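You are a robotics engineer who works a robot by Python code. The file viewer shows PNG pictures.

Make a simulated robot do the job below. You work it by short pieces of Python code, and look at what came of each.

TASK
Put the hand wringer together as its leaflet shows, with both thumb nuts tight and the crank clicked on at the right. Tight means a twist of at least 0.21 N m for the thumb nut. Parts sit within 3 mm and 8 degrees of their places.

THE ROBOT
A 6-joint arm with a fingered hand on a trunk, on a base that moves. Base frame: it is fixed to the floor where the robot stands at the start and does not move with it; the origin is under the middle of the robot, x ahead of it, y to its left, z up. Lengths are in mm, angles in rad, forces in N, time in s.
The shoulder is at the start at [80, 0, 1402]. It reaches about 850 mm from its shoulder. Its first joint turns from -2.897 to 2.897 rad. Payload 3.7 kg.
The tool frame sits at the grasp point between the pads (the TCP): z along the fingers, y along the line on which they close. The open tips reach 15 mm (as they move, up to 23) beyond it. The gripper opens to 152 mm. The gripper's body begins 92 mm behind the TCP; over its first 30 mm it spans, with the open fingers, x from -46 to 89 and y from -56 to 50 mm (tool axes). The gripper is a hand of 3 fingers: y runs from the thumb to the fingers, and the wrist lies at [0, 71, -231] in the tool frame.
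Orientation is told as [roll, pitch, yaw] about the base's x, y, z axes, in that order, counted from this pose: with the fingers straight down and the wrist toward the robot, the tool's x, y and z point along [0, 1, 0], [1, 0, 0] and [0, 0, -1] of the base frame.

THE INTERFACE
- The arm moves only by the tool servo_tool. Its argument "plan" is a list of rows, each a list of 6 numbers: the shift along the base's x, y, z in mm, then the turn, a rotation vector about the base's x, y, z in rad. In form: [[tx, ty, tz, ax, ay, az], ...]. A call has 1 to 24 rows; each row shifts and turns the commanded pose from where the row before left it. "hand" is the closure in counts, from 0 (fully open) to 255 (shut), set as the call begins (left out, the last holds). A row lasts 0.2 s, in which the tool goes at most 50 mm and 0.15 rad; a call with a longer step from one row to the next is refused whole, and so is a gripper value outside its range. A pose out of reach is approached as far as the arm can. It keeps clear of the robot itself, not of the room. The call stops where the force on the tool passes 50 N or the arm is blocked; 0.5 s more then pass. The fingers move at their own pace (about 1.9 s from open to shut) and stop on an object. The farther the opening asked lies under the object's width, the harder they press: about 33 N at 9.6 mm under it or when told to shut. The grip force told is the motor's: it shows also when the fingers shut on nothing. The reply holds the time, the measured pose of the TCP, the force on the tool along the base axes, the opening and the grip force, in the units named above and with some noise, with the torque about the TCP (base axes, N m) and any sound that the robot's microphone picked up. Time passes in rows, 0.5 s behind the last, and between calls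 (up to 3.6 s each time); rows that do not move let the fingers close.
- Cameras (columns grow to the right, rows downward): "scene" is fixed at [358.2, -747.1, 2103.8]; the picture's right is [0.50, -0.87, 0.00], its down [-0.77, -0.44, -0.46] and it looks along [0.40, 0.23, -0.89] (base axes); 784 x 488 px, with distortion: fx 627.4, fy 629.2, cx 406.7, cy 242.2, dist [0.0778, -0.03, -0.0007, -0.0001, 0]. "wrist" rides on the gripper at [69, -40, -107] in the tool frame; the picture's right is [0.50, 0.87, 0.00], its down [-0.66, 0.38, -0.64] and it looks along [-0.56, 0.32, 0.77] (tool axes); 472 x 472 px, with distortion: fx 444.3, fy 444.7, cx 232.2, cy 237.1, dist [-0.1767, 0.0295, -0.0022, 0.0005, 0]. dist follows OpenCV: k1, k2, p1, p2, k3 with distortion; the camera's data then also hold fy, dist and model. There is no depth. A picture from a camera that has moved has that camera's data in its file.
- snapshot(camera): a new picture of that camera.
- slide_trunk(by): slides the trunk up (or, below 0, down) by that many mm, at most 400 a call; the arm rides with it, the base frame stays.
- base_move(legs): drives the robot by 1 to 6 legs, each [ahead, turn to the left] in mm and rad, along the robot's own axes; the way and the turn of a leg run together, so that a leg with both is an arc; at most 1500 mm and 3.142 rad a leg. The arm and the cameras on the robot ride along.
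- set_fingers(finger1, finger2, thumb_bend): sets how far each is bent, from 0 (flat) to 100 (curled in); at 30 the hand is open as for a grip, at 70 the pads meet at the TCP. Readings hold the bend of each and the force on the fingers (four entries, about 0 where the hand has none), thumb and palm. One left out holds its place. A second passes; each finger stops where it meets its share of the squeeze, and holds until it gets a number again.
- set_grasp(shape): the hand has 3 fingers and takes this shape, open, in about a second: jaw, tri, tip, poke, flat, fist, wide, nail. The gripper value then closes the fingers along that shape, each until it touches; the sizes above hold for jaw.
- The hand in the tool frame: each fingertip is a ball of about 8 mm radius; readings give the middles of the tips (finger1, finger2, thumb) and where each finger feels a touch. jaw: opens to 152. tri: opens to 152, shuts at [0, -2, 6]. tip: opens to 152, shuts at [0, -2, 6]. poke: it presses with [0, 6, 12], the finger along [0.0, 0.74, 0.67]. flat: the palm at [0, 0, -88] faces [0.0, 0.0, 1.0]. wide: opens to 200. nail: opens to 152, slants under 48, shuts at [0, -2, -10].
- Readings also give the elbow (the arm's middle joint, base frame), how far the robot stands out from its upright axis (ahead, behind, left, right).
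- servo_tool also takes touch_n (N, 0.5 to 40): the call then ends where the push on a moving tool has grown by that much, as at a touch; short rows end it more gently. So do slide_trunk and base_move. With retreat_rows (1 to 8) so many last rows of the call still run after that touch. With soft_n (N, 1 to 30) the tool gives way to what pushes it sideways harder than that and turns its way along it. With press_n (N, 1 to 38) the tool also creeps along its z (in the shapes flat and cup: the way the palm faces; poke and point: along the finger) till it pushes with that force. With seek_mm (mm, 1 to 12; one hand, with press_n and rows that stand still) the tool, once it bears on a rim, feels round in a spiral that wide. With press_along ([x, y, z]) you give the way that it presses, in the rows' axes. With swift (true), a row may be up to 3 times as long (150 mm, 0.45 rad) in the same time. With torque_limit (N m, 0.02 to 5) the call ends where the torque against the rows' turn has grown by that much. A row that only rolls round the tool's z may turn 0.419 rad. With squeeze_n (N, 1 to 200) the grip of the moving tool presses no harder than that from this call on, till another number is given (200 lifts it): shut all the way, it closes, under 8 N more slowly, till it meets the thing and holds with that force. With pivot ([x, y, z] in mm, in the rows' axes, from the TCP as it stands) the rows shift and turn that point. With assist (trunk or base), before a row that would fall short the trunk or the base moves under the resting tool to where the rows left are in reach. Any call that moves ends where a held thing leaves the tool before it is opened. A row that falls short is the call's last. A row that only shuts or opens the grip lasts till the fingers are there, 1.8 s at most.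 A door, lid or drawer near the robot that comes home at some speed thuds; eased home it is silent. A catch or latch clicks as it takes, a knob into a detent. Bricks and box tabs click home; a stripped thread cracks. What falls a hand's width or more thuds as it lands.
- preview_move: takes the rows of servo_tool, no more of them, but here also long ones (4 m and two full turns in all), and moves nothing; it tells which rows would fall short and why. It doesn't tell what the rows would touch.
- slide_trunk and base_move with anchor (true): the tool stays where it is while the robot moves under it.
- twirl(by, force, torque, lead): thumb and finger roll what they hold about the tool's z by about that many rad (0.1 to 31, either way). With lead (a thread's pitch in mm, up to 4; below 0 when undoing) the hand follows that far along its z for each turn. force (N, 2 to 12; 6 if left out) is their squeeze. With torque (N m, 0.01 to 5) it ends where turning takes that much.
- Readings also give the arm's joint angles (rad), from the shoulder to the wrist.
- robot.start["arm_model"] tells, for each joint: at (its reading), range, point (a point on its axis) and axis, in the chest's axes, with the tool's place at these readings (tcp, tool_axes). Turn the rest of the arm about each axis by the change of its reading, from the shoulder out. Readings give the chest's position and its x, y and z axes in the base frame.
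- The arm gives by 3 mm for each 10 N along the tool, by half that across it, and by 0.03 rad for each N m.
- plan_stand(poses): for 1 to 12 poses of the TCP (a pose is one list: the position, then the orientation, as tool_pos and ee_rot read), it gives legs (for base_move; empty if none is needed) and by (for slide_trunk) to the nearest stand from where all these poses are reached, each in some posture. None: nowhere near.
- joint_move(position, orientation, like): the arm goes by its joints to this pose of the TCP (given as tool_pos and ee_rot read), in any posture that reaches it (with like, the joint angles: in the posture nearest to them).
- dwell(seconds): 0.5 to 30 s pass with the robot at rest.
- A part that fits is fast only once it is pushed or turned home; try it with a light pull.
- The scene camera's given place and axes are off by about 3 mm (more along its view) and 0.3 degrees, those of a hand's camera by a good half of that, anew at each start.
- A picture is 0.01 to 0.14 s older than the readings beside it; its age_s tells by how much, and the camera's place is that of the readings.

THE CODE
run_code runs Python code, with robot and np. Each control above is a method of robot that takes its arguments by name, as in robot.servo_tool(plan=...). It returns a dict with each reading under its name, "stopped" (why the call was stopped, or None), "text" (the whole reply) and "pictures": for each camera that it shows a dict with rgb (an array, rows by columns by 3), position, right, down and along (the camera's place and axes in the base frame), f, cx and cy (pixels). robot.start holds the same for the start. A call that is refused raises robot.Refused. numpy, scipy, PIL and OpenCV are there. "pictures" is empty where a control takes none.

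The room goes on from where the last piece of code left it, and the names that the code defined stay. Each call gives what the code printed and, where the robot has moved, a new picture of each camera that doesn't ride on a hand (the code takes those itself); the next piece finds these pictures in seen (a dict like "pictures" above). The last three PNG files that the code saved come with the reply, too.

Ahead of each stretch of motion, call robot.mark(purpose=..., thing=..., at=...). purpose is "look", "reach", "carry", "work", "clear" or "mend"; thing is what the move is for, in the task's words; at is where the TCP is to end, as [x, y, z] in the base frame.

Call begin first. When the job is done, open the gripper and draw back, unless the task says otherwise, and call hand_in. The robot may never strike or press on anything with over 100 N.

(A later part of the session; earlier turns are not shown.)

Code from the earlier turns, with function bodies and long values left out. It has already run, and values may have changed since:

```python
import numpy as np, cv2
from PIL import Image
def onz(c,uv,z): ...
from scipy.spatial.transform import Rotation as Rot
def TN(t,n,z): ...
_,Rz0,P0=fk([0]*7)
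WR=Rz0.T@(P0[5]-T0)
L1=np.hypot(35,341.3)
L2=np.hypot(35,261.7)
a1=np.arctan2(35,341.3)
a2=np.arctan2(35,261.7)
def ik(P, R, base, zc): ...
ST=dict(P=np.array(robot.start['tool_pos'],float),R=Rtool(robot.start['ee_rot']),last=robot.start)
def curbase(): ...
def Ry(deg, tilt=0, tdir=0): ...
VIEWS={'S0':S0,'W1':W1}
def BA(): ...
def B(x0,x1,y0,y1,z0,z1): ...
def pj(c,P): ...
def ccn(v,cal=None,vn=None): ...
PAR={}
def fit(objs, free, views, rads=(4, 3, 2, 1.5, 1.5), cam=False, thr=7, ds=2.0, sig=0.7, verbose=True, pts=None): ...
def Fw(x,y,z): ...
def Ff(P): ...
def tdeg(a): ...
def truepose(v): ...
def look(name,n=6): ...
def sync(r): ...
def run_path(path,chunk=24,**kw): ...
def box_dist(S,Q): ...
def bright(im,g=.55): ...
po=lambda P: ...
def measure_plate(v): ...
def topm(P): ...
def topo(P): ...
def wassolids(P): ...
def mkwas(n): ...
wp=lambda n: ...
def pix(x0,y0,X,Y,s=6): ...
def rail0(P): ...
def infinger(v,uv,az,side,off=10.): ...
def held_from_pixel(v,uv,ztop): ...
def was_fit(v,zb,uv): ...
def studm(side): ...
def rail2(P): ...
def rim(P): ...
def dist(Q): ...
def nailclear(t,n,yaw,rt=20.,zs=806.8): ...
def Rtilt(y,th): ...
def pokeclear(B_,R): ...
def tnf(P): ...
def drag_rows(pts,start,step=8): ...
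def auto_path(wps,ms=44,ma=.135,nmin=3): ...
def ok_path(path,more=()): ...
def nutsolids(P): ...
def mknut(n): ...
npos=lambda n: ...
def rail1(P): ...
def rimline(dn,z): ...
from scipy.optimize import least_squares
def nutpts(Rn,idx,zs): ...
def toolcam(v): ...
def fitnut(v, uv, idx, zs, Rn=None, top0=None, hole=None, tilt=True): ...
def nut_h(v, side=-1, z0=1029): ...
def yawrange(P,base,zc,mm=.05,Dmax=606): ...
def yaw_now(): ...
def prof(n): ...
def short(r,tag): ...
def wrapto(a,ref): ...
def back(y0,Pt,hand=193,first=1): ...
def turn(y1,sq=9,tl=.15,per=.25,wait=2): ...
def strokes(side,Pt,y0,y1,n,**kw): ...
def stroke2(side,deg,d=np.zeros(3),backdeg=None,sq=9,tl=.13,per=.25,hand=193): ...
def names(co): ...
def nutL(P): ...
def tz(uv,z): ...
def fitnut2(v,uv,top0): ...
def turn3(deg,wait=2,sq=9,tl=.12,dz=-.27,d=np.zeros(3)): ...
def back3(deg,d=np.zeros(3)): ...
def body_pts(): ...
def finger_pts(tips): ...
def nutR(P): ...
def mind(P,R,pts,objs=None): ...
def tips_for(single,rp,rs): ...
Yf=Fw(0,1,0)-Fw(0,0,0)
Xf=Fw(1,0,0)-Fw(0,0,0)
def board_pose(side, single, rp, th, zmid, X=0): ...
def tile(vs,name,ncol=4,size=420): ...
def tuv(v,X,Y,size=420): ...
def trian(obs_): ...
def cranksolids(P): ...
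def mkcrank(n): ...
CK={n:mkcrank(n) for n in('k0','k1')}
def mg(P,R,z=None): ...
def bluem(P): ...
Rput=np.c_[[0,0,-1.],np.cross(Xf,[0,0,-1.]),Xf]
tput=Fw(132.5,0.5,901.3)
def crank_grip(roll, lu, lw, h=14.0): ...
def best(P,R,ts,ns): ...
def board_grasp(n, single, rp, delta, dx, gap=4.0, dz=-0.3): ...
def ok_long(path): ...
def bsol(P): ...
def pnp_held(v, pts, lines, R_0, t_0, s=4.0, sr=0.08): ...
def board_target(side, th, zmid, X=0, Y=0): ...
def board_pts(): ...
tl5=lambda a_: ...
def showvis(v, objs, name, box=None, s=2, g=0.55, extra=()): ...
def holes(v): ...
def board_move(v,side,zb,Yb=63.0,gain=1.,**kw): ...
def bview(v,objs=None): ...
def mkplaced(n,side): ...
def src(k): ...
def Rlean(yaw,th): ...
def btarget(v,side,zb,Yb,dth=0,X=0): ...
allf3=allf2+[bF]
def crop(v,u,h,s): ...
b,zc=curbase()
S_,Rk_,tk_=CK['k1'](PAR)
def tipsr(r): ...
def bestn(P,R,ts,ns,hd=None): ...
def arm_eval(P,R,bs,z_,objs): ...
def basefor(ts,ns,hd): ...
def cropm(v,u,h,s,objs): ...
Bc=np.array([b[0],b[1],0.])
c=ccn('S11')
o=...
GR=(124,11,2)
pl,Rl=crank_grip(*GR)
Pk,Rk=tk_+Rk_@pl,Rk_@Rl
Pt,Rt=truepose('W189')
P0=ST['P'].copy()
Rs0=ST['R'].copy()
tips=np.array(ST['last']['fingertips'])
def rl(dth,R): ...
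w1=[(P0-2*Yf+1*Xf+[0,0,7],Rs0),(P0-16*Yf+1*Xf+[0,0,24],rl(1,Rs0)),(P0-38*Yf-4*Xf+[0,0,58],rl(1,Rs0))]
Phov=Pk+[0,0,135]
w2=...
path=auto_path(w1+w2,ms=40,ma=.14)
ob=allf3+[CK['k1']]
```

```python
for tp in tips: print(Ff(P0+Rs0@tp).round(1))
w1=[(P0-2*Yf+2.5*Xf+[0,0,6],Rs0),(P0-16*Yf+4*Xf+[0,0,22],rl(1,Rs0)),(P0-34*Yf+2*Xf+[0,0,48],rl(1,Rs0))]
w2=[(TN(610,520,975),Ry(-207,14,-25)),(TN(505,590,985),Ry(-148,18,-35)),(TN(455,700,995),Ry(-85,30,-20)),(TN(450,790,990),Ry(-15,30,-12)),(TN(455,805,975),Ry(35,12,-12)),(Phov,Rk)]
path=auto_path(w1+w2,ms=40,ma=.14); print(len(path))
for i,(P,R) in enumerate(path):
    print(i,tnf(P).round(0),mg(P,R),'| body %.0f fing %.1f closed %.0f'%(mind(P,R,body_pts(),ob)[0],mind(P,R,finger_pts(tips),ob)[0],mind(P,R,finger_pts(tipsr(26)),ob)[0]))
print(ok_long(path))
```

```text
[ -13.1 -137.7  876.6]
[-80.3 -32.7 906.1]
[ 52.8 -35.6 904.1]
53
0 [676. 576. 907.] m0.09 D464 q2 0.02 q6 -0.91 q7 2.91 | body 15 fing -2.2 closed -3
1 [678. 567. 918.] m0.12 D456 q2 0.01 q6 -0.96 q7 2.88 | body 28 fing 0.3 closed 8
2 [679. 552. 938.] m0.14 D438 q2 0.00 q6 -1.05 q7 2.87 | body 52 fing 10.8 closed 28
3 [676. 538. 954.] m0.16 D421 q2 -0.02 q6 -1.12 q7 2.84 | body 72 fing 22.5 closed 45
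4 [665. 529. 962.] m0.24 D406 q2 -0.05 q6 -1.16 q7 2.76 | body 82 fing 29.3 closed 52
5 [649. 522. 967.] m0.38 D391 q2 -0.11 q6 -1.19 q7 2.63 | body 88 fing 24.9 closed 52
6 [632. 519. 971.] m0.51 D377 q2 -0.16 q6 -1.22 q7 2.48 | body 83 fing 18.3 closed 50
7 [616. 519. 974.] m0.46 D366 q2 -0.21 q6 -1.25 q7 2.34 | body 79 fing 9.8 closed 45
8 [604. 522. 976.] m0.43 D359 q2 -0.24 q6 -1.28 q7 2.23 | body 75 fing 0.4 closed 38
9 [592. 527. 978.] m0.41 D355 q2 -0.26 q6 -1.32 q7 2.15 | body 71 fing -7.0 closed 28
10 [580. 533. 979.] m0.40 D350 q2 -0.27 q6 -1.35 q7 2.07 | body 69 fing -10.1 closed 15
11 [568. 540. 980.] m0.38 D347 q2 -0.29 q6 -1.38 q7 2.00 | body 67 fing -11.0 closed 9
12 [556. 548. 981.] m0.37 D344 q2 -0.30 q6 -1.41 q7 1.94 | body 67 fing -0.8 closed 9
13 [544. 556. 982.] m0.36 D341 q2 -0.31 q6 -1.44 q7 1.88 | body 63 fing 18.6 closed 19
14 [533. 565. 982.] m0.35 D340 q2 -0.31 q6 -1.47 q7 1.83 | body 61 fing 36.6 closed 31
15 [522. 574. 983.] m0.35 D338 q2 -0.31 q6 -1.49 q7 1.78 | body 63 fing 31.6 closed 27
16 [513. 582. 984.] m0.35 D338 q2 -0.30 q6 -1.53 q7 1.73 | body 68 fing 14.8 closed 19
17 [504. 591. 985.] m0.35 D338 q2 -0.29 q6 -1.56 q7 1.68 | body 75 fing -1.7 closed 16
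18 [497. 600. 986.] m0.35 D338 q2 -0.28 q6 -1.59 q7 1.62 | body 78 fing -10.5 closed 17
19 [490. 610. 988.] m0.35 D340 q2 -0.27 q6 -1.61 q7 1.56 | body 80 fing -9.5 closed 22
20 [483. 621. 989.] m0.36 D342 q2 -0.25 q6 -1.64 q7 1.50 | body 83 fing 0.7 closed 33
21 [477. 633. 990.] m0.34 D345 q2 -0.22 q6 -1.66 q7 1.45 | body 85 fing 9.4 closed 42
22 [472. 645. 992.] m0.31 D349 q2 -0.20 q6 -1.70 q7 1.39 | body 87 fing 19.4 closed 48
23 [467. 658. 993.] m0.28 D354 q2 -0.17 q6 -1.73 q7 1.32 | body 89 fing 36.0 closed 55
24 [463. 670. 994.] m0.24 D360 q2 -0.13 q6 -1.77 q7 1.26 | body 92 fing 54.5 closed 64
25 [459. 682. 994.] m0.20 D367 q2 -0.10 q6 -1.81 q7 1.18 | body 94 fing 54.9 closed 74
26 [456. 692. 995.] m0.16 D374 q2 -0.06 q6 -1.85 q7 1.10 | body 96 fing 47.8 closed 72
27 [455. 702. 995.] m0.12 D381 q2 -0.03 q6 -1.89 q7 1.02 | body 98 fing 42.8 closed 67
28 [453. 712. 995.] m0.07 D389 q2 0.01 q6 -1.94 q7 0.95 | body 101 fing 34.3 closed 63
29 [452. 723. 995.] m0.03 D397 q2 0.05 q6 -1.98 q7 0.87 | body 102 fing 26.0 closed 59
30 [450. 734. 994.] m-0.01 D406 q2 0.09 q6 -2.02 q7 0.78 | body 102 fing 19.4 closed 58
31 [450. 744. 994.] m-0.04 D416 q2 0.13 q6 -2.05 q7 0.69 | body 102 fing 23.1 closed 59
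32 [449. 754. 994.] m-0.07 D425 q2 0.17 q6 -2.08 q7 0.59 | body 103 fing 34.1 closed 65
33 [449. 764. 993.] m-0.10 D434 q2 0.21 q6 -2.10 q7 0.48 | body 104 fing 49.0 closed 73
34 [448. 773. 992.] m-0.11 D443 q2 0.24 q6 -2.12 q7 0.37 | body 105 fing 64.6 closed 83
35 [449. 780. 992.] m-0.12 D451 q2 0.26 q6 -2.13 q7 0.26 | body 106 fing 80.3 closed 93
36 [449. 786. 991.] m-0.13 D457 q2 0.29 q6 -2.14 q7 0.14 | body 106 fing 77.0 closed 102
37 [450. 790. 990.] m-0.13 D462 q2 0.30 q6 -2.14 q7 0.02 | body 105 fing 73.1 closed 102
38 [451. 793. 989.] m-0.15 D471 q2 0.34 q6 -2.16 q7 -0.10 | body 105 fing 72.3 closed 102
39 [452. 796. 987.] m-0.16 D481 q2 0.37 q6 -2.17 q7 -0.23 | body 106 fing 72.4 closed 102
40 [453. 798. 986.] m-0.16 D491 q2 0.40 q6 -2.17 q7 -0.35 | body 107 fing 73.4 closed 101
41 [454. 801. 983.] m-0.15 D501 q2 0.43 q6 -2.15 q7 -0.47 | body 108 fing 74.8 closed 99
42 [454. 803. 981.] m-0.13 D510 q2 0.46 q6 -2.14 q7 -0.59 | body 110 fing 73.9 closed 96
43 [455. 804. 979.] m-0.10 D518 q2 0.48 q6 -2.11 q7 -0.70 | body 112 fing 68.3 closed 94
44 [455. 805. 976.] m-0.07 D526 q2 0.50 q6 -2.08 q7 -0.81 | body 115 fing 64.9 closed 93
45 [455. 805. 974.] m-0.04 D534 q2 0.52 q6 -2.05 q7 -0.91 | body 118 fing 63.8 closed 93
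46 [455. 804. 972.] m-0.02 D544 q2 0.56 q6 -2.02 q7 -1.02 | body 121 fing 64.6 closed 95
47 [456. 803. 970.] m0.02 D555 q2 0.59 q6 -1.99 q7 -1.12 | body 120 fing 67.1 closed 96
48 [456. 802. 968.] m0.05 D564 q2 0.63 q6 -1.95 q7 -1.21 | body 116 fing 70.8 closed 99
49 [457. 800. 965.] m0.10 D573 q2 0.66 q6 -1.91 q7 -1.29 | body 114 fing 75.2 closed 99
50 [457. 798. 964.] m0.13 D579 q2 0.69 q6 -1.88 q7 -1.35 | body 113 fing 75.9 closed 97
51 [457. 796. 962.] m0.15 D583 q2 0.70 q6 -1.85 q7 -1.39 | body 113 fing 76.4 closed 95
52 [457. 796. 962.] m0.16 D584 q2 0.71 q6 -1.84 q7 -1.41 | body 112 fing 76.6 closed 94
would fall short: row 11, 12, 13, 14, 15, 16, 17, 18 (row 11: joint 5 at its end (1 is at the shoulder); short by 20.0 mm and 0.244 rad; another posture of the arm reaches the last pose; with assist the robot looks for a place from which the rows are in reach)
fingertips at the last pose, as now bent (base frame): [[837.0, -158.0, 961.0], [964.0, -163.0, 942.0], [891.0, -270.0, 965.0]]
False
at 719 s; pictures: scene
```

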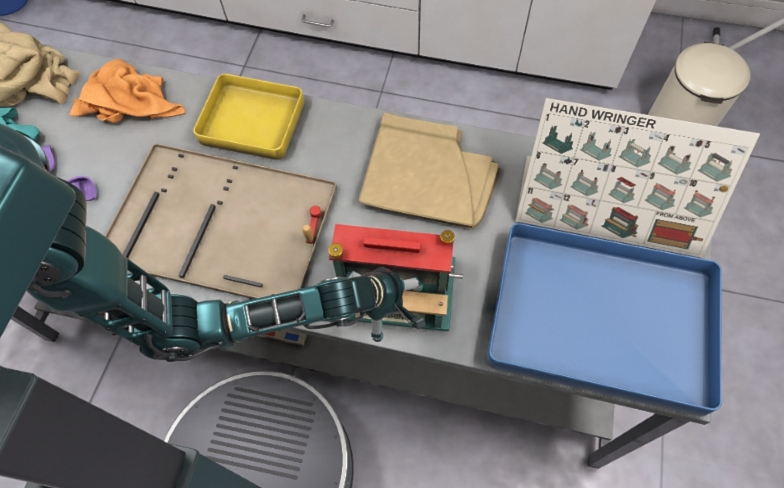

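```python
def fk2(q,base,z_):
    Rb=Rot.from_euler('z',base[2]).as_matrix(); g=q[3]-a1-a2; A=q[1]+a1
    r_=L1*np.sin(A)+L2*np.sin(A+g); w=np.array([r_*np.cos(q[0]),-r_*np.sin(q[0]),-(L1*np.cos(A)+L2*np.cos(A+g))])
    Rr=Rot.from_euler('z',-q[0]).as_matrix()@Rot.from_euler('y',-(q[1]+q[3])).as_matrix()@Rot.from_euler('ZYZ',[-q[4],-q[5],-q[6]]).as_matrix()@Rz0
    return Rb@(w+[80,0,0]-Rr@WR)+[base[0],base[1],z_],Rb@Rr
def qof(P,R,base=None,z_=None): return [k for k in ik(P,R,base or b,z_ or zc) if k[0][5]<0][0][0]
qa=qof(*w1[-1]); qb=qof(Phov,Rk); print(qa.round(2),qb.round(2),(fk2(qb,b,zc)[0]-Phov).round(3))
def qmid(s):
    e=lambda p:np.clip(s,0,1)**p
    f=np.array([1-(1-s)**1.7,e(1.7),0,e(1.7),s,e(1.2),s]); return qa+(qb-qa)*f
w2=[fk2(qmid(s),b,zc) for s in (.12,.25,.4,.55,.7,.85)]+[(Phov,Rk)]
path=auto_path(w1+w2,ms=40,ma=.14); print(len(path))
for i,(P,R) in enumerate(path):
    print(i,tnf(P).round(0),mg(P,R),'| body %.0f fing %.1f closed %.0f'%(mind(P,R,body_pts(),ob)[0],mind(P,R,finger_pts(tips),ob)[0],mind(P,R,finger_pts(tipsr(26)),ob)[0]))
print(ok_long(path))
```

```text
[ 1.28 -0.    0.    1.83  0.45 -1.1   2.86] [ 0.07  0.71  0.    0.78 -0.75 -1.84 -1.41] [ 0.  0. -0.]
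64
0 [675. 576. 906.] m0.09 D464 q2 0.02 q6 -0.91 q7 2.91 | body 15 fing -2.4 closed -4
1 [678. 569. 916.] m0.11 D457 q2 0.02 q6 -0.95 q7 2.89 | body 25 fing -0.3 closed 6
2 [679. 555. 933.] m0.14 D442 q2 0.00 q6 -1.03 q7 2.87 | body 46 fing 7.8 closed 23
3 [679. 544. 950.] m0.14 D427 q2 -0.00 q6 -1.10 q7 2.86 | body 65 fing 17.7 closed 40
4 [678. 544. 949.] m0.17 D428 q2 -0.00 q6 -1.10 q7 2.84 | body 63 fing 18.3 closed 39
5 [678. 546. 947.] m0.22 D428 q2 0.00 q6 -1.11 q7 2.78 | body 57 fing 16.0 closed 33
6 [678. 548. 944.] m0.30 D429 q2 0.01 q6 -1.12 q7 2.70 | body 48 fing 5.9 closed 25
7 [678. 550. 942.] m0.39 D430 q2 0.01 q6 -1.13 q7 2.62 | body 38 fing -3.5 closed 16
8 [678. 553. 939.] m0.48 D431 q2 0.01 q6 -1.14 q7 2.52 | body 28 fing -8.9 closed 6
9 [678. 556. 937.] m0.57 D432 q2 0.01 q6 -1.15 q7 2.43 | body 19 fing -13.0 closed -3
10 [678. 559. 937.] m0.64 D433 q2 0.02 q6 -1.16 q7 2.36 | body 12 fing -13.0 closed -11
11 [679. 563. 937.] m0.72 D434 q2 0.02 q6 -1.17 q7 2.29 | body 8 fing -13.3 closed -13
12 [680. 567. 938.] m0.77 D435 q2 0.02 q6 -1.18 q7 2.21 | body 4 fing -13.3 closed -13
13 [681. 573. 939.] m0.78 D437 q2 0.03 q6 -1.19 q7 2.14 | body 1 fing -13.3 closed -13
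14 [683. 579. 940.] m0.79 D438 q2 0.03 q6 -1.20 q7 2.08 | body 0 fing -13.7 closed -14
15 [685. 585. 942.] m0.80 D440 q2 0.04 q6 -1.21 q7 2.01 | body 0 fing -13.7 closed -14
16 [687. 592. 944.] m0.79 D443 q2 0.05 q6 -1.22 q7 1.94 | body 0 fing -13.7 closed -14
17 [688. 599. 946.] m0.78 D445 q2 0.06 q6 -1.23 q7 1.87 | body 0 fing -13.6 closed -14
18 [690. 606. 947.] m0.77 D448 q2 0.06 q6 -1.24 q7 1.80 | body 0 fing -10.7 closed -12
19 [692. 614. 949.] m0.76 D450 q2 0.07 q6 -1.25 q7 1.73 | body 0 fing -8.3 closed -11
20 [692. 622. 951.] m0.74 D452 q2 0.08 q6 -1.26 q7 1.66 | body 0 fing -10.1 closed -11
21 [692. 632. 954.] m0.73 D454 q2 0.09 q6 -1.28 q7 1.59 | body 0 fing -9.8 closed -12
22 [691. 642. 957.] m0.72 D456 q2 0.09 q6 -1.29 q7 1.52 | body 0 fing -9.8 closed -13
23 [690. 653. 960.] m0.70 D459 q2 0.10 q6 -1.30 q7 1.46 | body 0 fing -11.8 closed -13
24 [688. 664. 962.] m0.69 D461 q2 0.11 q6 -1.32 q7 1.39 | body 0 fing -13.3 closed -13
25 [686. 675. 964.] m0.68 D464 q2 0.12 q6 -1.33 q7 1.33 | body 0 fing -13.0 closed -13
26 [683. 686. 966.] m0.67 D467 q2 0.13 q6 -1.34 q7 1.26 | body 0 fing -12.7 closed -13
27 [681. 697. 967.] m0.66 D470 q2 0.14 q6 -1.34 q7 1.20 | body 0 fing -12.7 closed -13
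28 [678. 707. 968.] m0.65 D473 q2 0.15 q6 -1.35 q7 1.13 | body 0 fing -13.3 closed -13
29 [674. 718. 968.] m0.64 D476 q2 0.16 q6 -1.36 q7 1.06 | body 0 fing -13.3 closed -12
30 [669. 729. 969.] m0.63 D480 q2 0.17 q6 -1.38 q7 0.99 | body 0 fing -12.7 closed -12
31 [664. 740. 969.] m0.62 D483 q2 0.19 q6 -1.39 q7 0.92 | body 0 fing -12.0 closed -12
32 [658. 752. 969.] m0.61 D487 q2 0.20 q6 -1.40 q7 0.86 | body 1 fing -11.0 closed -4
33 [651. 763. 969.] m0.60 D490 q2 0.21 q6 -1.41 q7 0.79 | body 6 fing -10.5 closed 8
34 [644. 774. 970.] m0.58 D493 q2 0.22 q6 -1.42 q7 0.73 | body 11 fing 3.1 closed 20
35 [636. 784. 970.] m0.57 D496 q2 0.24 q6 -1.44 q7 0.66 | body 17 fing 18.4 closed 31
36 [628. 794. 970.] m0.56 D498 q2 0.24 q6 -1.45 q7 0.59 | body 22 fing 22.9 closed 42
37 [620. 802. 970.] m0.55 D500 q2 0.25 q6 -1.46 q7 0.52 | body 27 fing 24.4 closed 50
38 [612. 809. 969.] m0.52 D501 q2 0.26 q6 -1.48 q7 0.45 | body 32 fing 25.7 closed 52
39 [603. 817. 968.] m0.50 D504 q2 0.28 q6 -1.50 q7 0.38 | body 38 fing 27.4 closed 55
40 [593. 824. 966.] m0.49 D507 q2 0.29 q6 -1.52 q7 0.31 | body 44 fing 29.2 closed 57
41 [584. 831. 964.] m0.47 D511 q2 0.31 q6 -1.54 q7 0.24 | body 50 fing 31.3 closed 60
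42 [574. 838. 961.] m0.46 D515 q2 0.32 q6 -1.55 q7 0.17 | body 56 fing 33.7 closed 62
43 [564. 844. 958.] m0.45 D519 q2 0.34 q6 -1.56 q7 0.10 | body 62 fing 36.4 closed 65
44 [554. 850. 955.] m0.44 D523 q2 0.35 q6 -1.57 q7 0.03 | body 68 fing 39.1 closed 68
45 [545. 854. 952.] m0.43 D527 q2 0.37 q6 -1.57 q7 -0.04 | body 72 fing 41.8 closed 71
46 [536. 857. 950.] m0.42 D530 q2 0.38 q6 -1.58 q7 -0.12 | body 77 fing 44.2 closed 74
47 [528. 860. 948.] m0.40 D534 q2 0.40 q6 -1.61 q7 -0.20 | body 83 fing 46.9 closed 78
48 [518. 861. 945.] m0.38 D538 q2 0.42 q6 -1.63 q7 -0.28 | body 89 fing 49.7 closed 81
49 [508. 861. 943.] m0.36 D542 q2 0.44 q6 -1.65 q7 -0.35 | body 95 fing 52.2 closed 85
50 [498. 860. 940.] m0.34 D546 q2 0.46 q6 -1.67 q7 -0.43 | body 101 fing 54.6 closed 88
51 [489. 859. 938.] m0.33 D549 q2 0.48 q6 -1.68 q7 -0.51 | body 104 fing 56.4 closed 92
52 [481. 856. 936.] m0.31 D553 q2 0.50 q6 -1.69 q7 -0.59 | body 108 fing 58.0 closed 95
53 [476. 853. 935.] m0.30 D556 q2 0.52 q6 -1.70 q7 -0.67 | body 112 fing 59.4 closed 96
54 [473. 849. 934.] m0.30 D559 q2 0.53 q6 -1.71 q7 -0.76 | body 115 fing 60.4 closed 95
55 [471. 844. 935.] m0.28 D565 q2 0.57 q6 -1.73 q7 -0.85 | body 110 fing 61.4 closed 95
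56 [470. 839. 937.] m0.26 D569 q2 0.59 q6 -1.74 q7 -0.93 | body 106 fing 63.4 closed 95
57 [468. 832. 940.] m0.24 D573 q2 0.62 q6 -1.76 q7 -1.02 | body 103 fing 66.2 closed 96
58 [465. 825. 943.] m0.23 D577 q2 0.65 q6 -1.78 q7 -1.10 | body 103 fing 68.2 closed 97
59 [463. 817. 948.] m0.21 D580 q2 0.67 q6 -1.80 q7 -1.19 | body 104 fing 69.3 closed 94
60 [461. 809. 953.] m0.19 D582 q2 0.69 q6 -1.82 q7 -1.28 | body 106 fing 71.4 closed 93
61 [459. 802. 958.] m0.18 D583 q2 0.70 q6 -1.83 q7 -1.34 | body 109 fing 73.9 closed 93
62 [458. 798. 961.] m0.17 D584 q2 0.70 q6 -1.84 q7 -1.39 | body 111 fing 75.8 closed 94
63 [457. 796. 962.] m0.16 D584 q2 0.71 q6 -1.84 q7 -1.41 | body 112 fing 76.6 closed 94
True
at 719 s; pictures: scene
```

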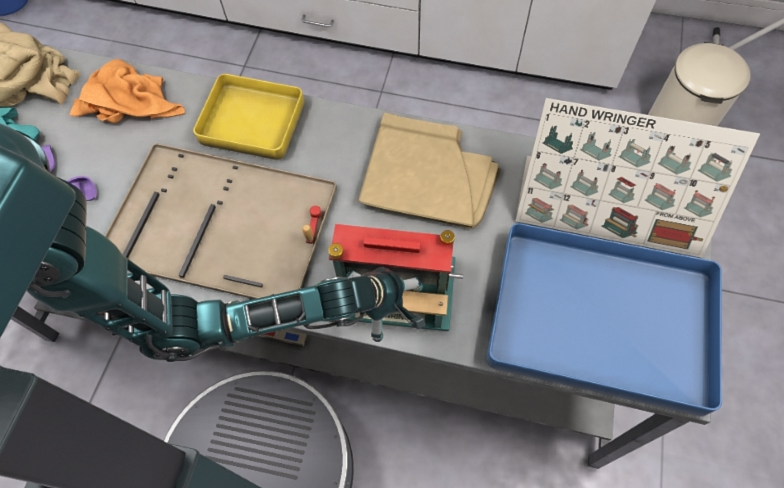

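```python
def mkclear(objs):
    M=[m(PAR) for m in objs]
    def f(P,R,L,rad):
        Q=P+L@R.T; return (np.min([box_dist(S,(Q-t)@Rm) for S,Rm,t in M],0)-rad).min()
    return f
def hullm(P):
    Rt_=np.c_[Xf,Yf,[0,0,1.]]
    return [B(-130,130,-45,45,800,1026),B(-130,130,-88,88,800,903)],Rt_,Fw(0,0,0)
clr=mkclear([hullm,CK['k1']])
hp=body_pts()[::3]+body_pts()[-4:]+finger_pts(tipsr(32)); Lh=np.array([p for p,_ in hp]); rh_=np.array([r for _,r in hp])
def marg(P,R,base=None,z_=None):
    o=[k for k in ik(P,R,base or b,z_ or zc) if k[0][5]<0]
    if not o: return -1.
    q=o[0][0]; return min(o[0][1],(q[1]+.36)*1.2,(604-o[0][3])/120)
yaws=np.linspace(-233,66,11)[1:-1]
init=np.array([[610,520,975,10,-5],[540,545,980,12,-8],[490,600,975,15,-8],[460,660,965,25,-10],[455,730,955,32,-10],[460,790,950,36,-10],[465,830,945,34,-10],[465,840,945,24,-10],[460,820,952,8,-5]],float)
def posew(x,y): return TN(*x[:3]),Ry(y,np.hypot(x[3],x[4]),np.degrees(np.arctan2(x[4],x[3])))
def resid(x):
    X=x.reshape(-1,5); W=[w1[-1]]+[posew(a,y) for a,y in zip(X,yaws)]+[(Phov,Rk)]; out=[]
    for i in range(len(W)-1):
        dP=W[i+1][0]-W[i][0]; dv=Rot.from_matrix(W[i+1][1]@W[i][1].T).as_rotvec(); out+=list(dP/60)+list(dv*250/60)
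        for s in (.5,1.):
            P=W[i][0]+dP*s; R=Rot.from_rotvec(dv*s).as_matrix()@W[i][1]
            out+=[max(0,28-clr(P,R,Lh,rh_))/4,max(0,.15-marg(P,R))*25,max(0,935-P[2])/8]
    return np.array(out)
so=least_squares(resid,init.ravel(),x_scale=np.tile([20,20,20,5,5],9),diff_step=None,max_nfev=25)
X=so.x.reshape(-1,5); print(X.round(0))
w2=[posew(a,y) for a,y in zip(X,yaws)]+[(Phov,Rk)]
path=auto_path(w1+w2,ms=42,ma=.14); print(len(path))
for i,(P,R) in enumerate(path):
    if i<14 or i%3==0: print(i,tnf(P).round(0),mg(P,R),'| body %.0f fing %.1f closed %.0f'%(mind(P,R,body_pts(),ob)[0],mind(P,R,finger_pts(tips),ob)[0],mind(P,R,finger_pts(tipsr(26)),ob)[0]))
print(ok_long(path))
```

```text
[[ 613.  513.  980.   14.    2.]
 [ 545.  515. 1006.   12.    1.]
 [ 476.  572. 1020.   11.   -4.]
 [ 466.  639.  995.   16.  -10.]
 [ 465.  702.  968.   25.  -13.]
 [ 469.  762.  945.   32.  -10.]
 [ 479.  814.  935.   34.   -3.]
 [ 485.  840.  934.   25.    5.]
 [ 474.  823.  939.    7.    6.]]
54
0 [676. 576. 907.] m0.09 D464 q2 0.02 q6 -0.91 q7 2.91 | body 15 fing -2.1 closed -3
1 [678. 567. 918.] m0.12 D455 q2 0.01 q6 -0.96 q7 2.88 | body 29 fing 0.3 closed 8
2 [679. 552. 939.] m0.14 D437 q2 0.00 q6 -1.05 q7 2.87 | body 53 fing 11.0 closed 29
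3 [676. 538. 955.] m0.16 D421 q2 -0.01 q6 -1.13 q7 2.84 | body 73 fing 23.0 closed 46
4 [666. 529. 962.] m0.25 D410 q2 -0.04 q6 -1.19 q7 2.75 | body 84 fing 29.3 closed 52
5 [653. 522. 968.] m0.38 D400 q2 -0.07 q6 -1.25 q7 2.62 | body 91 fing 24.9 closed 53
6 [638. 517. 972.] m0.53 D391 q2 -0.09 q6 -1.33 q7 2.47 | body 93 fing 19.0 closed 52
7 [622. 514. 977.] m0.53 D383 q2 -0.11 q6 -1.42 q7 2.34 | body 91 fing 13.1 closed 49
8 [609. 513. 982.] m0.50 D375 q2 -0.13 q6 -1.49 q7 2.25 | body 92 fing 9.2 closed 48
9 [595. 511. 988.] m0.44 D365 q2 -0.15 q6 -1.57 q7 2.18 | body 93 fing 8.4 closed 47
10 [581. 510. 994.] m0.37 D356 q2 -0.16 q6 -1.64 q7 2.11 | body 95 fing 4.5 closed 41
11 [567. 511. 999.] m0.30 D346 q2 -0.18 q6 -1.71 q7 2.05 | body 98 fing -1.1 closed 40
12 [ 552.  513. 1004.] m0.24 D337 q2 -0.20 q6 -1.76 q7 2.00 | body 99 fing 11.9 closed 44
13 [ 538.  517. 1008.] m0.20 D329 q2 -0.22 q6 -1.80 q7 1.95 | body 93 fing 30.9 closed 51
15 [ 508.  537. 1015.] m0.18 D311 q2 -0.25 q6 -1.82 q7 1.90 | body 90 fing 63.0 closed 64
18 [ 475.  575. 1020.] m0.18 D305 q2 -0.24 q6 -1.83 q7 1.84 | body 112 fing 16.0 closed 49
21 [ 468.  614. 1006.] m0.19 D328 q2 -0.18 q6 -1.82 q7 1.63 | body 102 fing 20.6 closed 50
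24 [465. 654. 989.] m0.18 D361 q2 -0.11 q6 -1.83 q7 1.36 | body 89 fing 38.4 closed 56
27 [465. 693. 972.] m0.16 D395 q2 -0.03 q6 -1.84 q7 1.07 | body 84 fing 34.2 closed 63
30 [466. 732. 955.] m0.15 D431 q2 0.06 q6 -1.85 q7 0.76 | body 73 fing 14.9 closed 46
33 [470. 770. 942.] m0.16 D467 q2 0.17 q6 -1.85 q7 0.43 | body 64 fing 34.0 closed 51
36 [478. 807. 935.] m0.17 D505 q2 0.30 q6 -1.84 q7 0.10 | body 65 fing 26.9 closed 58
39 [483. 832. 934.] m0.15 D541 q2 0.46 q6 -1.85 q7 -0.24 | body 72 fing 27.9 closed 71
42 [484. 839. 934.] m0.17 D568 q2 0.60 q6 -1.84 q7 -0.54 | body 88 fing 49.4 closed 82
45 [477. 827. 938.] m0.16 D580 q2 0.68 q6 -1.85 q7 -0.82 | body 101 fing 42.4 closed 85
48 [469. 813. 945.] m0.17 D588 q2 0.73 q6 -1.84 q7 -1.08 | body 100 fing 53.5 closed 87
51 [460. 800. 958.] m0.17 D586 q2 0.72 q6 -1.84 q7 -1.34 | body 108 fing 71.0 closed 93
True
at 719 s; pictures: scene
```

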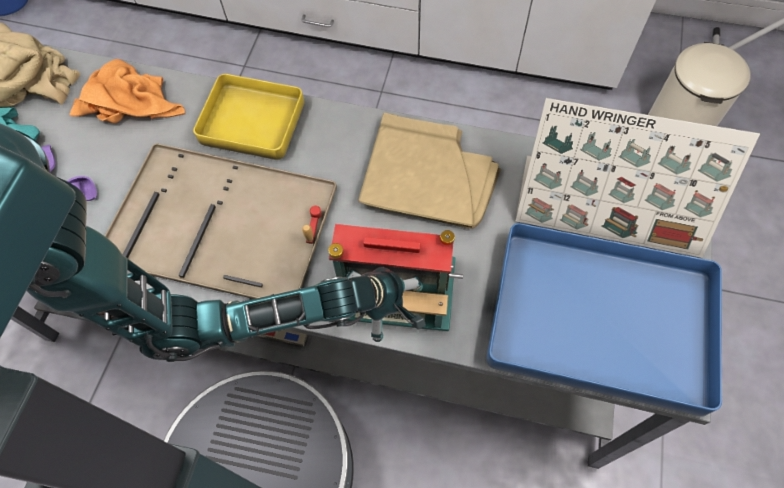

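```python
Phov=Pk+[0,0,122]
w2=w2[:-1]+[(Phov,Rk)]
path=auto_path(w1+w2,ms=42,ma=.14); print(len(path),mg(*path[-1]),min(marg(P,R) for P,R in path[5:]))
assert ok_long(path)
robot.mark(purpose='clear',thing='front board',at=path[2][0].round().tolist())
r=run_path(path[:3]); short(r,'back')
if not r['stopped']:
    robot.mark(purpose='reach',thing='crank',at=Phov.round().tolist())
    r=run_path(path[3:],hand=192,squeeze_n=25); short(r,'hover'); print(r['joint angles'],r['fingertips'],r['chest position'])
    look('W190'); showvis('W190',[CK['k1']],'b.png',s=2)
```

```text
54 m0.21 D591 q2 0.73 q6 -1.79 q7 -1.36 0.10065969610064371
  row 24 err [ 0.3 -0.3 -0.9] F [0.3, -0.4, 0.8] fingers [0.0, 0.0, 0.1, 0.0, 0.1, 0.0] None
back t720 P [ -9.1 -99.  937.9] yaw127 F [0.3, -0.4, 0.8] T [-0.03, 0.03, -0.01] gap 129.5 ff [0.0, 0.0, 0.1]  
  row 24 err [1.9 1.1 1.8] F [0.2, -0.1, -0.8] fingers [0.0, 0.0, 0.0, 0.0, 0.1, 0.0] None
  row 48 err [-0.6  0.8  1.3] F [-0.2, -1.2, -0.1] fingers [0.1, 0.0, 0.1, 0.1, 0.0, 0.0] None
  row 72 err [-0.5  0.8  0.2] F [0.2, -0.6, 0.3] fingers [0.0, 0.0, 0.0, 0.0, 0.1, 0.1] None
hover t732 P [-207.2  165.9  949.2] yaw72 F [0.2, -0.6, 0.3] T [-0.01, 0.0, -0.02] gap 38.3 ff [0.0, 0.0, 0.1]  
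[0.063, 0.716, 0.0, 0.716, -0.744, -1.799, -1.36] [[23.7, 13.7, -9.9], [-23.8, 14.8, -9.8], [0.0, -27.3, -9.4]] [369.7, -247.2, 1473.0]
at 732 s; pictures: scene, b.png
```

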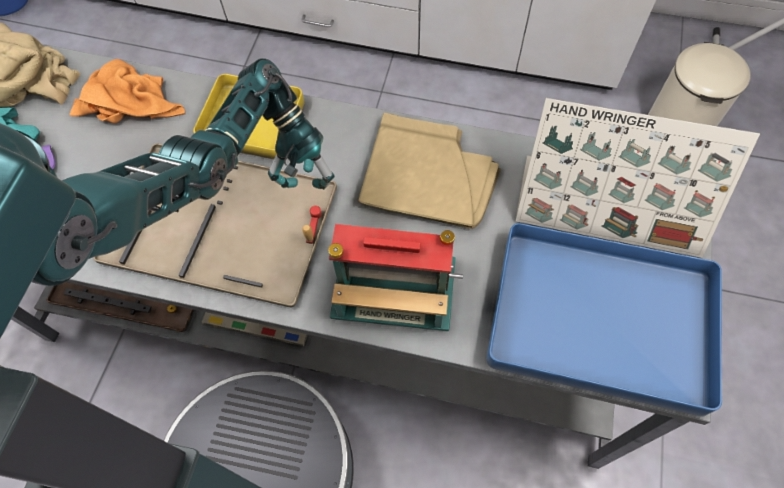

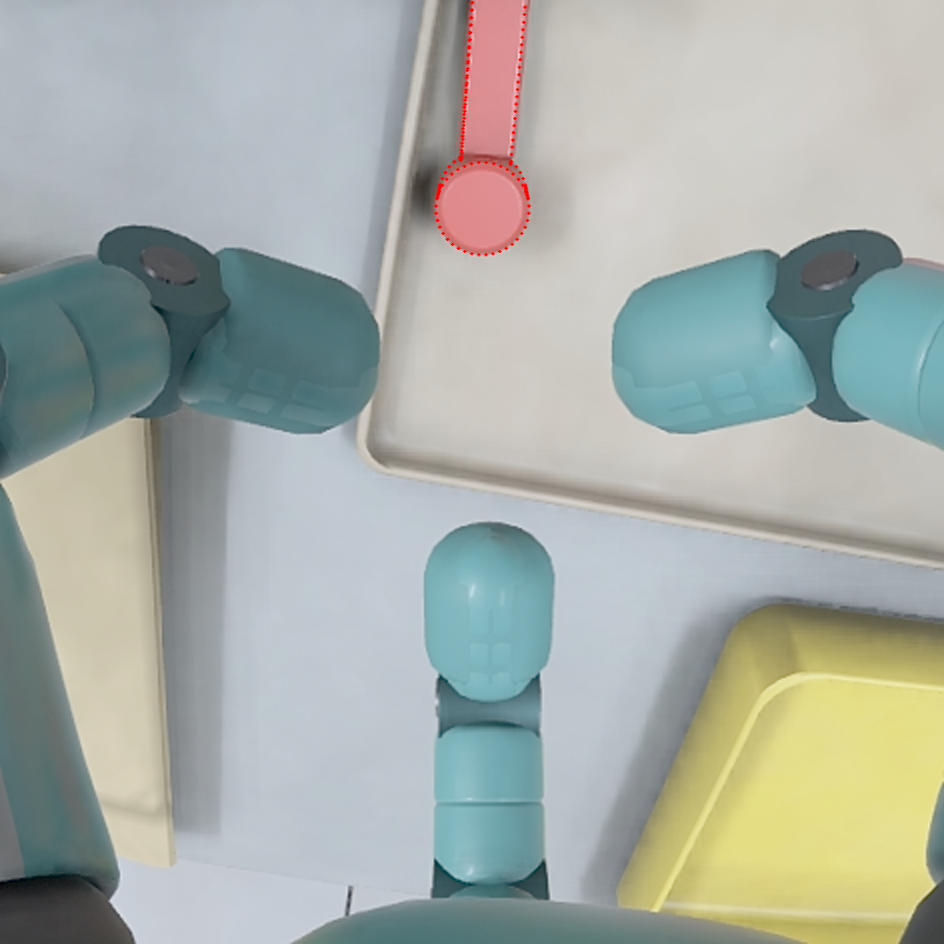

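```python
print(ST['last']['shape'])
def crank_grip2(roll,lu,lw,h=14.,bz=6.3):
    pl,Rl=crank_grip(roll,lu,lw,h); return np.array([0,0,h])-Rl@[0,0,bz],Rl
for bz in (6.3,-10):
    for g in ((124,11,2),(124,13,2),(130,13,4)):
        pl_,Rl_=crank_grip2(*g,bz=bz); o=[]
        for X_ in (152,132.5,127):
            Pp,Rp=Fw(X_,.5,901.3)+Rput@pl_,Rput@Rl_; d=mind(Pp,Rp,body_pts(),[bluem]); o.append((round(d[0]),d[1].round().tolist()))
        print(bz,g,o)
fit([(CK['k1'],None)],{'k1x':2.,'k1y':2.,'k1a':.03},['W190'],rads=(3,2,1.5,1.2))
S_,Rk_,tk_=CK['k1'](PAR); print(tnf(tk_).round(1),tdeg(PAR['k1a']))
v='W190'; Image.fromarray(cv2.resize(bright(VIEWS[v]['rgb'])[50:170,170:290],None,fx=8,fy=8,interpolation=cv2.INTER_CUBIC)).save('a.png')
c=ccn(v); print('cam',tnf(c['position']).round(1))
row=VIEWS[v]['rgb'][130,188:222].astype(int).sum(1); print(row)
```

```text
nail
6.3 (124, 11, 2) [(15, [69.0, -40.0, -107.0]), (15, [69.0, -40.0, -107.0]), (10, [69.0, -40.0, -107.0])]
6.3 (124, 13, 2) [(19, [69.0, -40.0, -107.0]), (17, [69.0, -40.0, -107.0]), (12, [69.0, -40.0, -107.0])]
6.3 (130, 13, 4) [(20, [69.0, -40.0, -107.0]), (17, [69.0, -40.0, -107.0]), (12, [69.0, -40.0, -107.0])]
-10 (124, 11, 2) [(12, [69.0, -40.0, -107.0]), (0, [69.0, -40.0, -107.0]), (-6, [69.0, -40.0, -107.0])]
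-10 (124, 13, 2) [(16, [69.0, -40.0, -107.0]), (2, [69.0, -40.0, -107.0]), (-4, [69.0, -40.0, -107.0])]
-10 (130, 13, 4) [(17, [69.0, -40.0, -107.0]), (1, [69.0, -40.0, -107.0]), (-4, [69.0, -40.0, -107.0])]
n 137 median|r| 0.23 k1x=895.2(0.1) k1y=-197.5(0.1) k1a=-2.7522(0.0027)
[457.5 794.4 806.8] -175.19108051502545
cam [ 465.4  741.3 1072.1]
[296 286 265 388 471 514 495 492 408 315 271 280 291 285 314 336 356 362 369 378 381 387 395 412 427 437 442 450 458 461 462 462 468 469]
at 732 s; pictures: a.png
```

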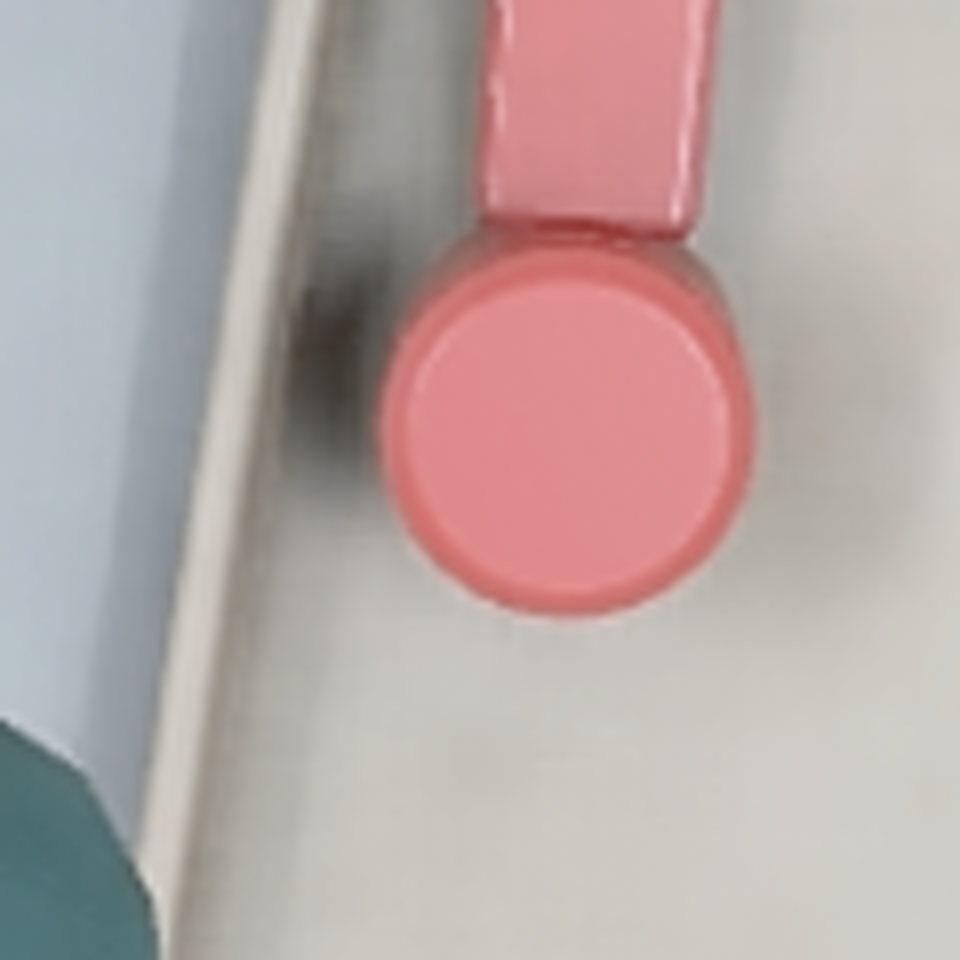

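```python
q_in=onz(c,[(170+250/8-.5,50+430/8-.5),(170+312/8-.5,50+40/8-.5),(170+192/8-.5,50+840/8-.5)],816); q_out=onz(c,[(170+205/8-.5,50+430/8-.5)],816)
print([tnf(q).round(1) for q in q_in],tnf(q_out[0]).round(1))
loc=lambda Q:(np.array(Q)-tk_)@Rk_
print('rim inner in crank frame',loc(q_in).round(1),'outer',loc(q_out).round(1))
# rim height from the scene picture for comparison
cs_=ccn('S11'); print(pj(cs_,q_in).round(1))
Ri=loc(q_in); dv=Ri[1]-Ri[2]; dv/=np.linalg.norm(dv); nv=np.array([-dv[1],dv[0],0]); d_rim=Ri[0]@nv; print('normal',nv.round(3),'dist',d_rim.round(1))
def rimclr(Q,R_=9.4):
    dn=max(0,d_rim-Q@nv); dz=max(0,Q[2]-9.2); return np.hypot(dn,dz)-R_
for g in ((124,11,2),(120,12,2),(116,12,2),(116,12,0)):
    pl_,Rl_=crank_grip(*g)
    for r_,off in ((25,(0,0)),(25,(2,-4)),(26,(3,-6)),(27,(4,-7)),(19.5,(0,0)),(19.5,(2,-4))):
        Bs=[pl_+np.r_[off,0]+Rl_@tp for tp in tipsr(r_)]
        print(g,r_,off,'radial',[round(np.hypot(*q[:2]),1) for q in Bs],'z',[round(q[2],1) for q in Bs],'rim clr %.1f'%rimclr(Bs[2]))
    print('   ',best(tk_+Rk_@pl_,Rk_@Rl_,343,360))
```

```text
[array([479.8, 799.9, 816. ]), array([479.1, 772.2, 816. ]), array([480.1, 831.3, 816. ])] [483.  800.4 816. ]
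rim inner in crank frame [[ -3.6  22.6   9.2]
 [ 23.9  19.7   9.2]
 [-34.9  25.6   9.2]] outer [[-3.8 25.9  9.2]]
[[325.3 211.9]
 [321.9 222. ]
 [329.  200.7]]
normal [0.1   0.995 0.   ] dist 22.2
(124, 11, 2) 25 (0, 0) radial [np.float64(24.9), np.float64(24.5), np.float64(24.8)] z [np.float64(15.9), np.float64(9.2), np.float64(16.9)] rim clr -1.7
(124, 11, 2) 25 (2, -4) radial [np.float64(29.4), np.float64(23.2), np.float64(22.4)] z [np.float64(15.9), np.float64(9.2), np.float64(16.9)] rim clr -1.3
(124, 11, 2) 26 (3, -6) radial [np.float64(32.6), np.float64(23.7), np.float64(22.3)] z [np.float64(16.0), np.float64(9.0), np.float64(17.0)] rim clr -0.9
(124, 11, 2) 27 (4, -7) radial [np.float64(35.0), np.float64(24.1), np.float64(23.2)] z [np.float64(16.1), np.float64(8.8), np.float64(17.1)] rim clr -0.8
(124, 11, 2) 19.5 (0, 0) radial [np.float64(19.4), np.float64(19.1), np.float64(19.4)] z [np.float64(15.5), np.float64(10.2), np.float64(16.2)] rim clr -1.3
(124, 11, 2) 19.5 (2, -4) radial [np.float64(23.9), np.float64(17.9), np.float64(17.0)] z [np.float64(15.5), np.float64(10.2), np.float64(16.2)] rim clr 1.0
    m0.25 z1360 D594 q7 -1.3 q6 -1.75
(120, 12, 2) 25 (0, 0) radial [np.float64(24.9), np.float64(24.5), np.float64(24.8)] z [np.float64(15.8), np.float64(8.8), np.float64(17.3)] rim clr -1.3
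(120, 12, 2) 25 (2, -4) radial [np.float64(29.4), np.float64(22.8), np.float64(22.6)] z [np.float64(15.8), np.float64(8.8), np.float64(17.3)] rim clr -0.6
(120, 12, 2) 26 (3, -6) radial [np.float64(32.6), np.float64(23.2), np.float64(22.7)] z [np.float64(15.9), np.float64(8.6), np.float64(17.5)] rim clr -0.1
(120, 12, 2) 27 (4, -7) radial [np.float64(35.0), np.float64(23.4), np.float64(23.7)] z [np.float64(16.0), np.float64(8.4), np.float64(17.6)] rim clr 0.0
(120, 12, 2) 19.5 (0, 0) radial [np.float64(19.4), np.float64(19.1), np.float64(19.3)] z [np.float64(15.4), np.float64(9.9), np.float64(16.6)] rim clr -0.7
(120, 12, 2) 19.5 (2, -4) radial [np.float64(23.9), np.float64(17.5), np.float64(17.2)] z [np.float64(15.4), np.float64(9.9), np.float64(16.6)] rim clr 1.7
    m0.16 z1340 D593 q7 -1.3 q6 -1.85
(116, 12, 2) 25 (0, 0) radial [np.float64(25.0), np.float64(24.5), np.float64(24.7)] z [np.float64(15.5), np.float64(8.9), np.float64(17.6)] rim clr -1.0
(116, 12, 2) 25 (2, -4) radial [np.float64(29.4), np.float64(22.5), np.float64(22.8)] z [np.float64(15.5), np.float64(8.9), np.float64(17.6)] rim clr -0.1
(116, 12, 2) 26 (3, -6) radial [np.float64(32.7), np.float64(22.7), np.float64(23.1)] z [np.float64(15.6), np.float64(8.7), np.float64(17.8)] rim clr 0.5
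(116, 12, 2) 27 (4, -7) radial [np.float64(35.0), np.float64(22.9), np.float64(24.2)] z [np.float64(15.6), np.float64(8.5), np.float64(17.9)] rim clr 0.7
(116, 12, 2) 19.5 (0, 0) radial [np.float64(19.5), np.float64(19.1), np.float64(19.3)] z [np.float64(15.2), np.float64(10.0), np.float64(16.8)] rim clr -0.2
(116, 12, 2) 19.5 (2, -4) radial [np.float64(23.9), np.float64(17.2), np.float64(17.5)] z [np.float64(15.2), np.float64(10.0), np.float64(16.8)] rim clr 2.3
    m0.15 z1340 D597 q7 -1.2 q6 -1.86
(116, 12, 0) 25 (0, 0) radial [np.float64(24.9), np.float64(24.5), np.float64(24.8)] z [np.float64(16.3), np.float64(8.8), np.float64(16.9)] rim clr -1.7
(116, 12, 0) 25 (2, -4) radial [np.float64(29.4), np.float64(22.5), np.float64(22.9)] z [np.float64(16.3), np.float64(8.8), np.float64(16.9)] rim clr -0.7
(116, 12, 0) 26 (3, -6) radial [np.float64(32.6), np.float64(22.8), np.float64(23.2)] z [np.float64(16.4), np.float64(8.6), np.float64(17.0)] rim clr -0.1
(116, 12, 0) 27 (4, -7) radial [np.float64(34.9), np.float64(22.9), np.float64(24.3)] z [np.float64(16.5), np.float64(8.4), np.float64(17.1)] rim clr -0.0
(116, 12, 0) 19.5 (0, 0) radial [np.float64(19.4), np.float64(19.1), np.float64(19.4)] z [np.float64(15.8), np.float64(10.0), np.float64(16.3)] rim clr -0.7
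(116, 12, 0) 19.5 (2, -4) radial [np.float64(23.9), np.float64(17.2), np.float64(17.6)] z [np.float64(15.8), np.float64(10.0), np.float64(16.3)] rim clr 1.9
    m0.15 z1340 D597 q7 -1.3 q6 -1.85
at 732 s; pictures: none, as the robot has not moved
```

```python
GR=(121,12,2); pl,Rl=crank_grip(*GR,h=14.2); OFF=np.array([2.5,-5,0])
Pk,Rk=tk_+Rk_@(pl+OFF),Rk_@Rl
Pt,Rt=truepose('W190')
print('open clearance',mind(Pt,Rt,finger_pts(tipsr(84)),allf3)[0],'now',tnf(Pt).round(1),'grip',tnf(Pk).round(1))
dzs=-(Pt[2]-Pk[2])+0
for ztr in (1355,1348,1340): print(ztr,mg(Pk,Rk,ztr))
print(mg(Pk+[0,0,127],Rk))
robot.mark(purpose='reach',thing='crank',at=Pk.round().tolist())
r=robot.set_grasp(shape='jaw'); sync(r); short(r,'jaw')
ST['P'],ST['R']=Pt,Rt
P1=Pk+[0,0,127]; path=auto_path([(P1,Rk)],nmin=4); assert ok_path(path)
r=run_path(path+[path[-1]]*2,hand=196); short(r,'pre'); print(r['fingertips'])
r=robot.slide_trunk(by=-92); sync(r); short(r,'trunk'); print(r['joint angles'],r['chest position'],r['fingertips'])
b,zc=curbase()
look('W191'); showvis('W191',[CK['k1']],'b.png',s=2)
```

```text
open clearance 63.376770141711354 now [456.  795.7 949.5] grip [452.4 792.8 827.2]
1355 m0.21 D597 q2 0.77 q6 -1.79 q7 -1.27
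1348 m0.18 D594 q2 0.75 q6 -1.83 q7 -1.30
1340 m0.14 D590 q2 0.74 q6 -1.86 q7 -1.34
m0.17 D593 q2 0.75 q6 -1.84 q7 -1.31
jaw t733 P [-207.4  165.8  949.1] yaw72 F [0.2, -0.7, 0.9] T [-0.01, -0.02, -0.03] gap 141.3 ff [0.0, 0.0, 0.1]  
  row 24 err [ 1.7 -0.9 -0.4] F [0.8, -0.8, -0.3] fingers [0.0, 0.0, 0.1, 0.1, 0.1, 0.0] None
pre t735 P [-209.6  164.7  953.8] yaw66 F [0.8, -0.8, -0.3] T [-0.02, 0.01, 0.0] gap 65.6 ff [0.0, 0.0, 0.1]  
[[30.8, 17.9, 5.9], [-31.1, 18.4, 5.7], [-0.1, -47.1, 6.3]]
trunk t737 P [-209.3  164.6  863.1] yaw66 F [0.0, 1.5, 0.1] T [0.0, -0.02, 0.01] gap 35.2 ff [0.1, 0.1, 0.1]  
[0.061, 0.738, 0.0, 0.681, -0.735, -1.84, -1.314] [370.3, -245.7, 1381.9] [[21.3, 13.0, 5.8], [-21.6, 13.2, 6.8], [0.4, -25.5, 6.9]]
at 737 s; pictures: scene, b.png
```

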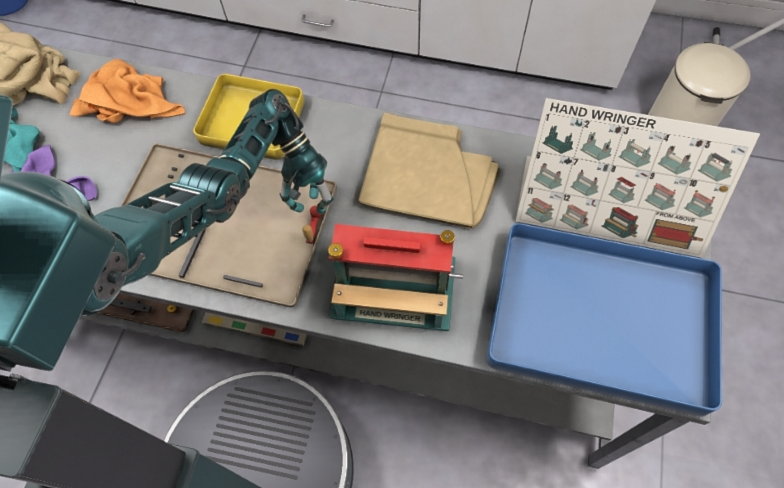

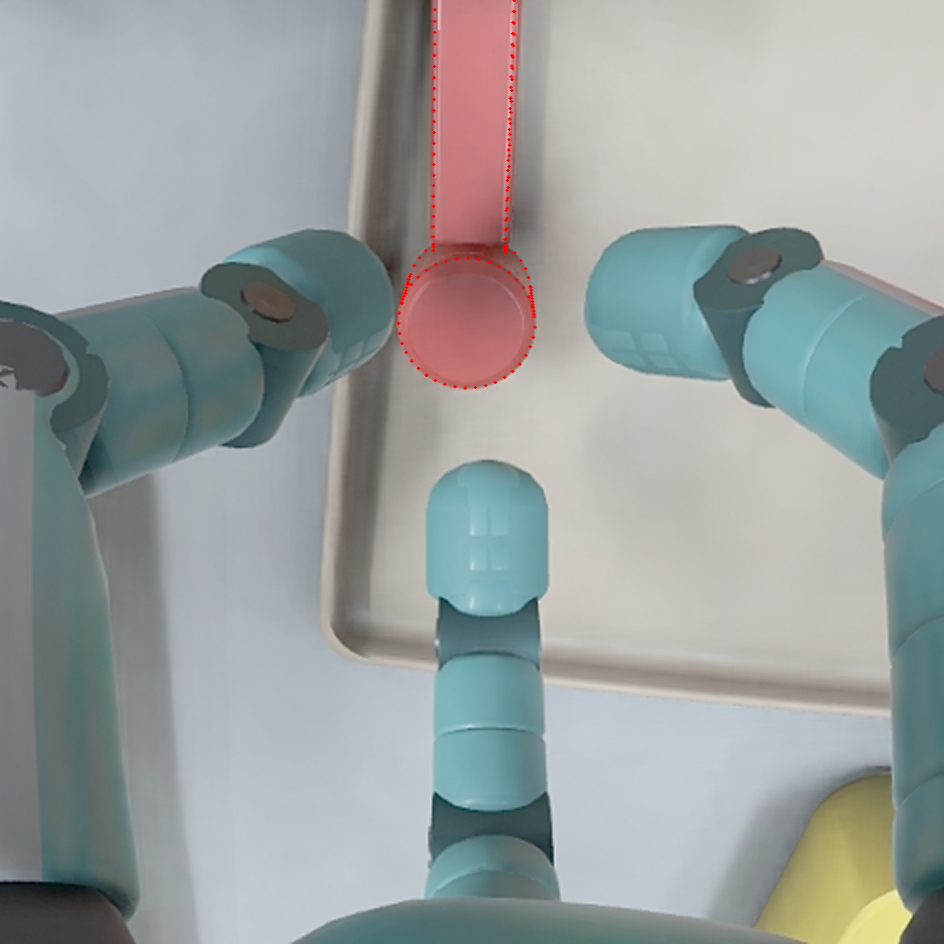

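```python
fit([(CK['k1'],None)],{'k1x':2.,'k1y':2.,'k1a':.03},['W191'],rads=(3,2,1.5,1.2))
S_,Rk_,tk_=CK['k1'](PAR); print(tnf(tk_).round(1),tdeg(PAR['k1a']))
Pt,Rt=truepose('W191'); tips=np.array(ST['last']['fingertips'])
Pk,Rk=tk_+Rk_@(pl+OFF),Rk_@Rl
print('to go',(tnf(Pk)-tnf(Pt)).round(1),np.degrees(Rot.from_matrix(Rk@Rt.T).as_rotvec()).round(1))
dz=Pk[2]-Pt[2]
for tp in tips:
    q=loc(Pt+Rt@tp+[0,0,dz]); print(q.round(1),'radial %.1f rim %.1f'%(np.hypot(*q[:2]),rimclr(q)))
print('kin z',ST['last']['tool_pos'][2],'vis',Pt[2])
```

```text
n 119 median|r| 0.26 k1x=895.3(0.1) k1y=-197.3(0.1) k1a=-2.7492(0.0020)
[457.4 794.5 806.8] -175.0197246329125
to go [ -1.2  -0.1 -35.4] [-0.2  0.3  0.2]
[ 14.4 -25.6  16.4] radial 29.3 rim 37.3
[-22.3  -4.7   8.6] radial 22.8 rim 19.7
[15.  18.2 16.9] radial 23.6 rim -1.3
kin z 863.1 vis 862.6175855685652
at 737 s; pictures: none, as the robot has not moved
```

```python
d=Pk-Pt; d[2]=-3; d+=0.3*(TN(-1,0,0)-TN(0,0,0))
r=robot.servo_tool(plan=[[*map(float,d),0,0,0]]); sync(r); short(r,'shift'); print(tnf(ST['P']).round(1))
z_now=r['tool_pos'][2]-0.5
r=robot.slide_trunk(by=float(round(Pk[2]-z_now,1)),touch_n=2.5); sync(r); short(r,'trunk'); print(r['joint angles'],r['chest position'],r['fingertips'],r.get('touch'))
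b,zc=curbase()
look('W192'); showvis('W192',[CK['k1']],'b.png',s=2)
Pt,Rt=truepose('W192'); print(tnf(Pt).round(1))
for tp in np.array(r['fingertips']):
    q=loc(Pt+Rt@tp); print(q.round(1),'radial %.1f rim %.1f'%(np.hypot(*q[:2]),rimclr(q)))
```

```text
shift t738 P [-211.   164.8  859.5] yaw66 F [0.0, -0.2, 0.0] T [0.02, 0.05, -0.02] gap 35.2 ff [0.1, 0.0, 0.0]  
[452.4 794.1 859.5]
trunk t740 P [-211.1  165.5  827.1] yaw66 F [0.1, -0.3, 0.8] T [-0.02, 0.0, 0.01] gap 35.2 ff [0.1, 0.0, 0.5] the force on the tool changed by as much as was asked; the commanded pose is now the measured one 
[0.059, 0.749, 0.0, 0.649, -0.73, -1.826, -1.297] [370.4, -246.9, 1349.6] [[21.3, 13.0, 5.8], [-21.6, 13.2, 6.8], [0.4, -25.5, 6.9]] [None, None, [-5.5, -28.2, 15.1]]
[452.  794.5 827.9]
[ 12.8 -26.9  17.2] radial 29.8 rim 38.9
[-23.9  -6.    9.3] radial 24.6 rim 21.1
[13.3 16.9 17.7] radial 21.5 rim -0.0
at 740 s; pictures: scene, b.png
```

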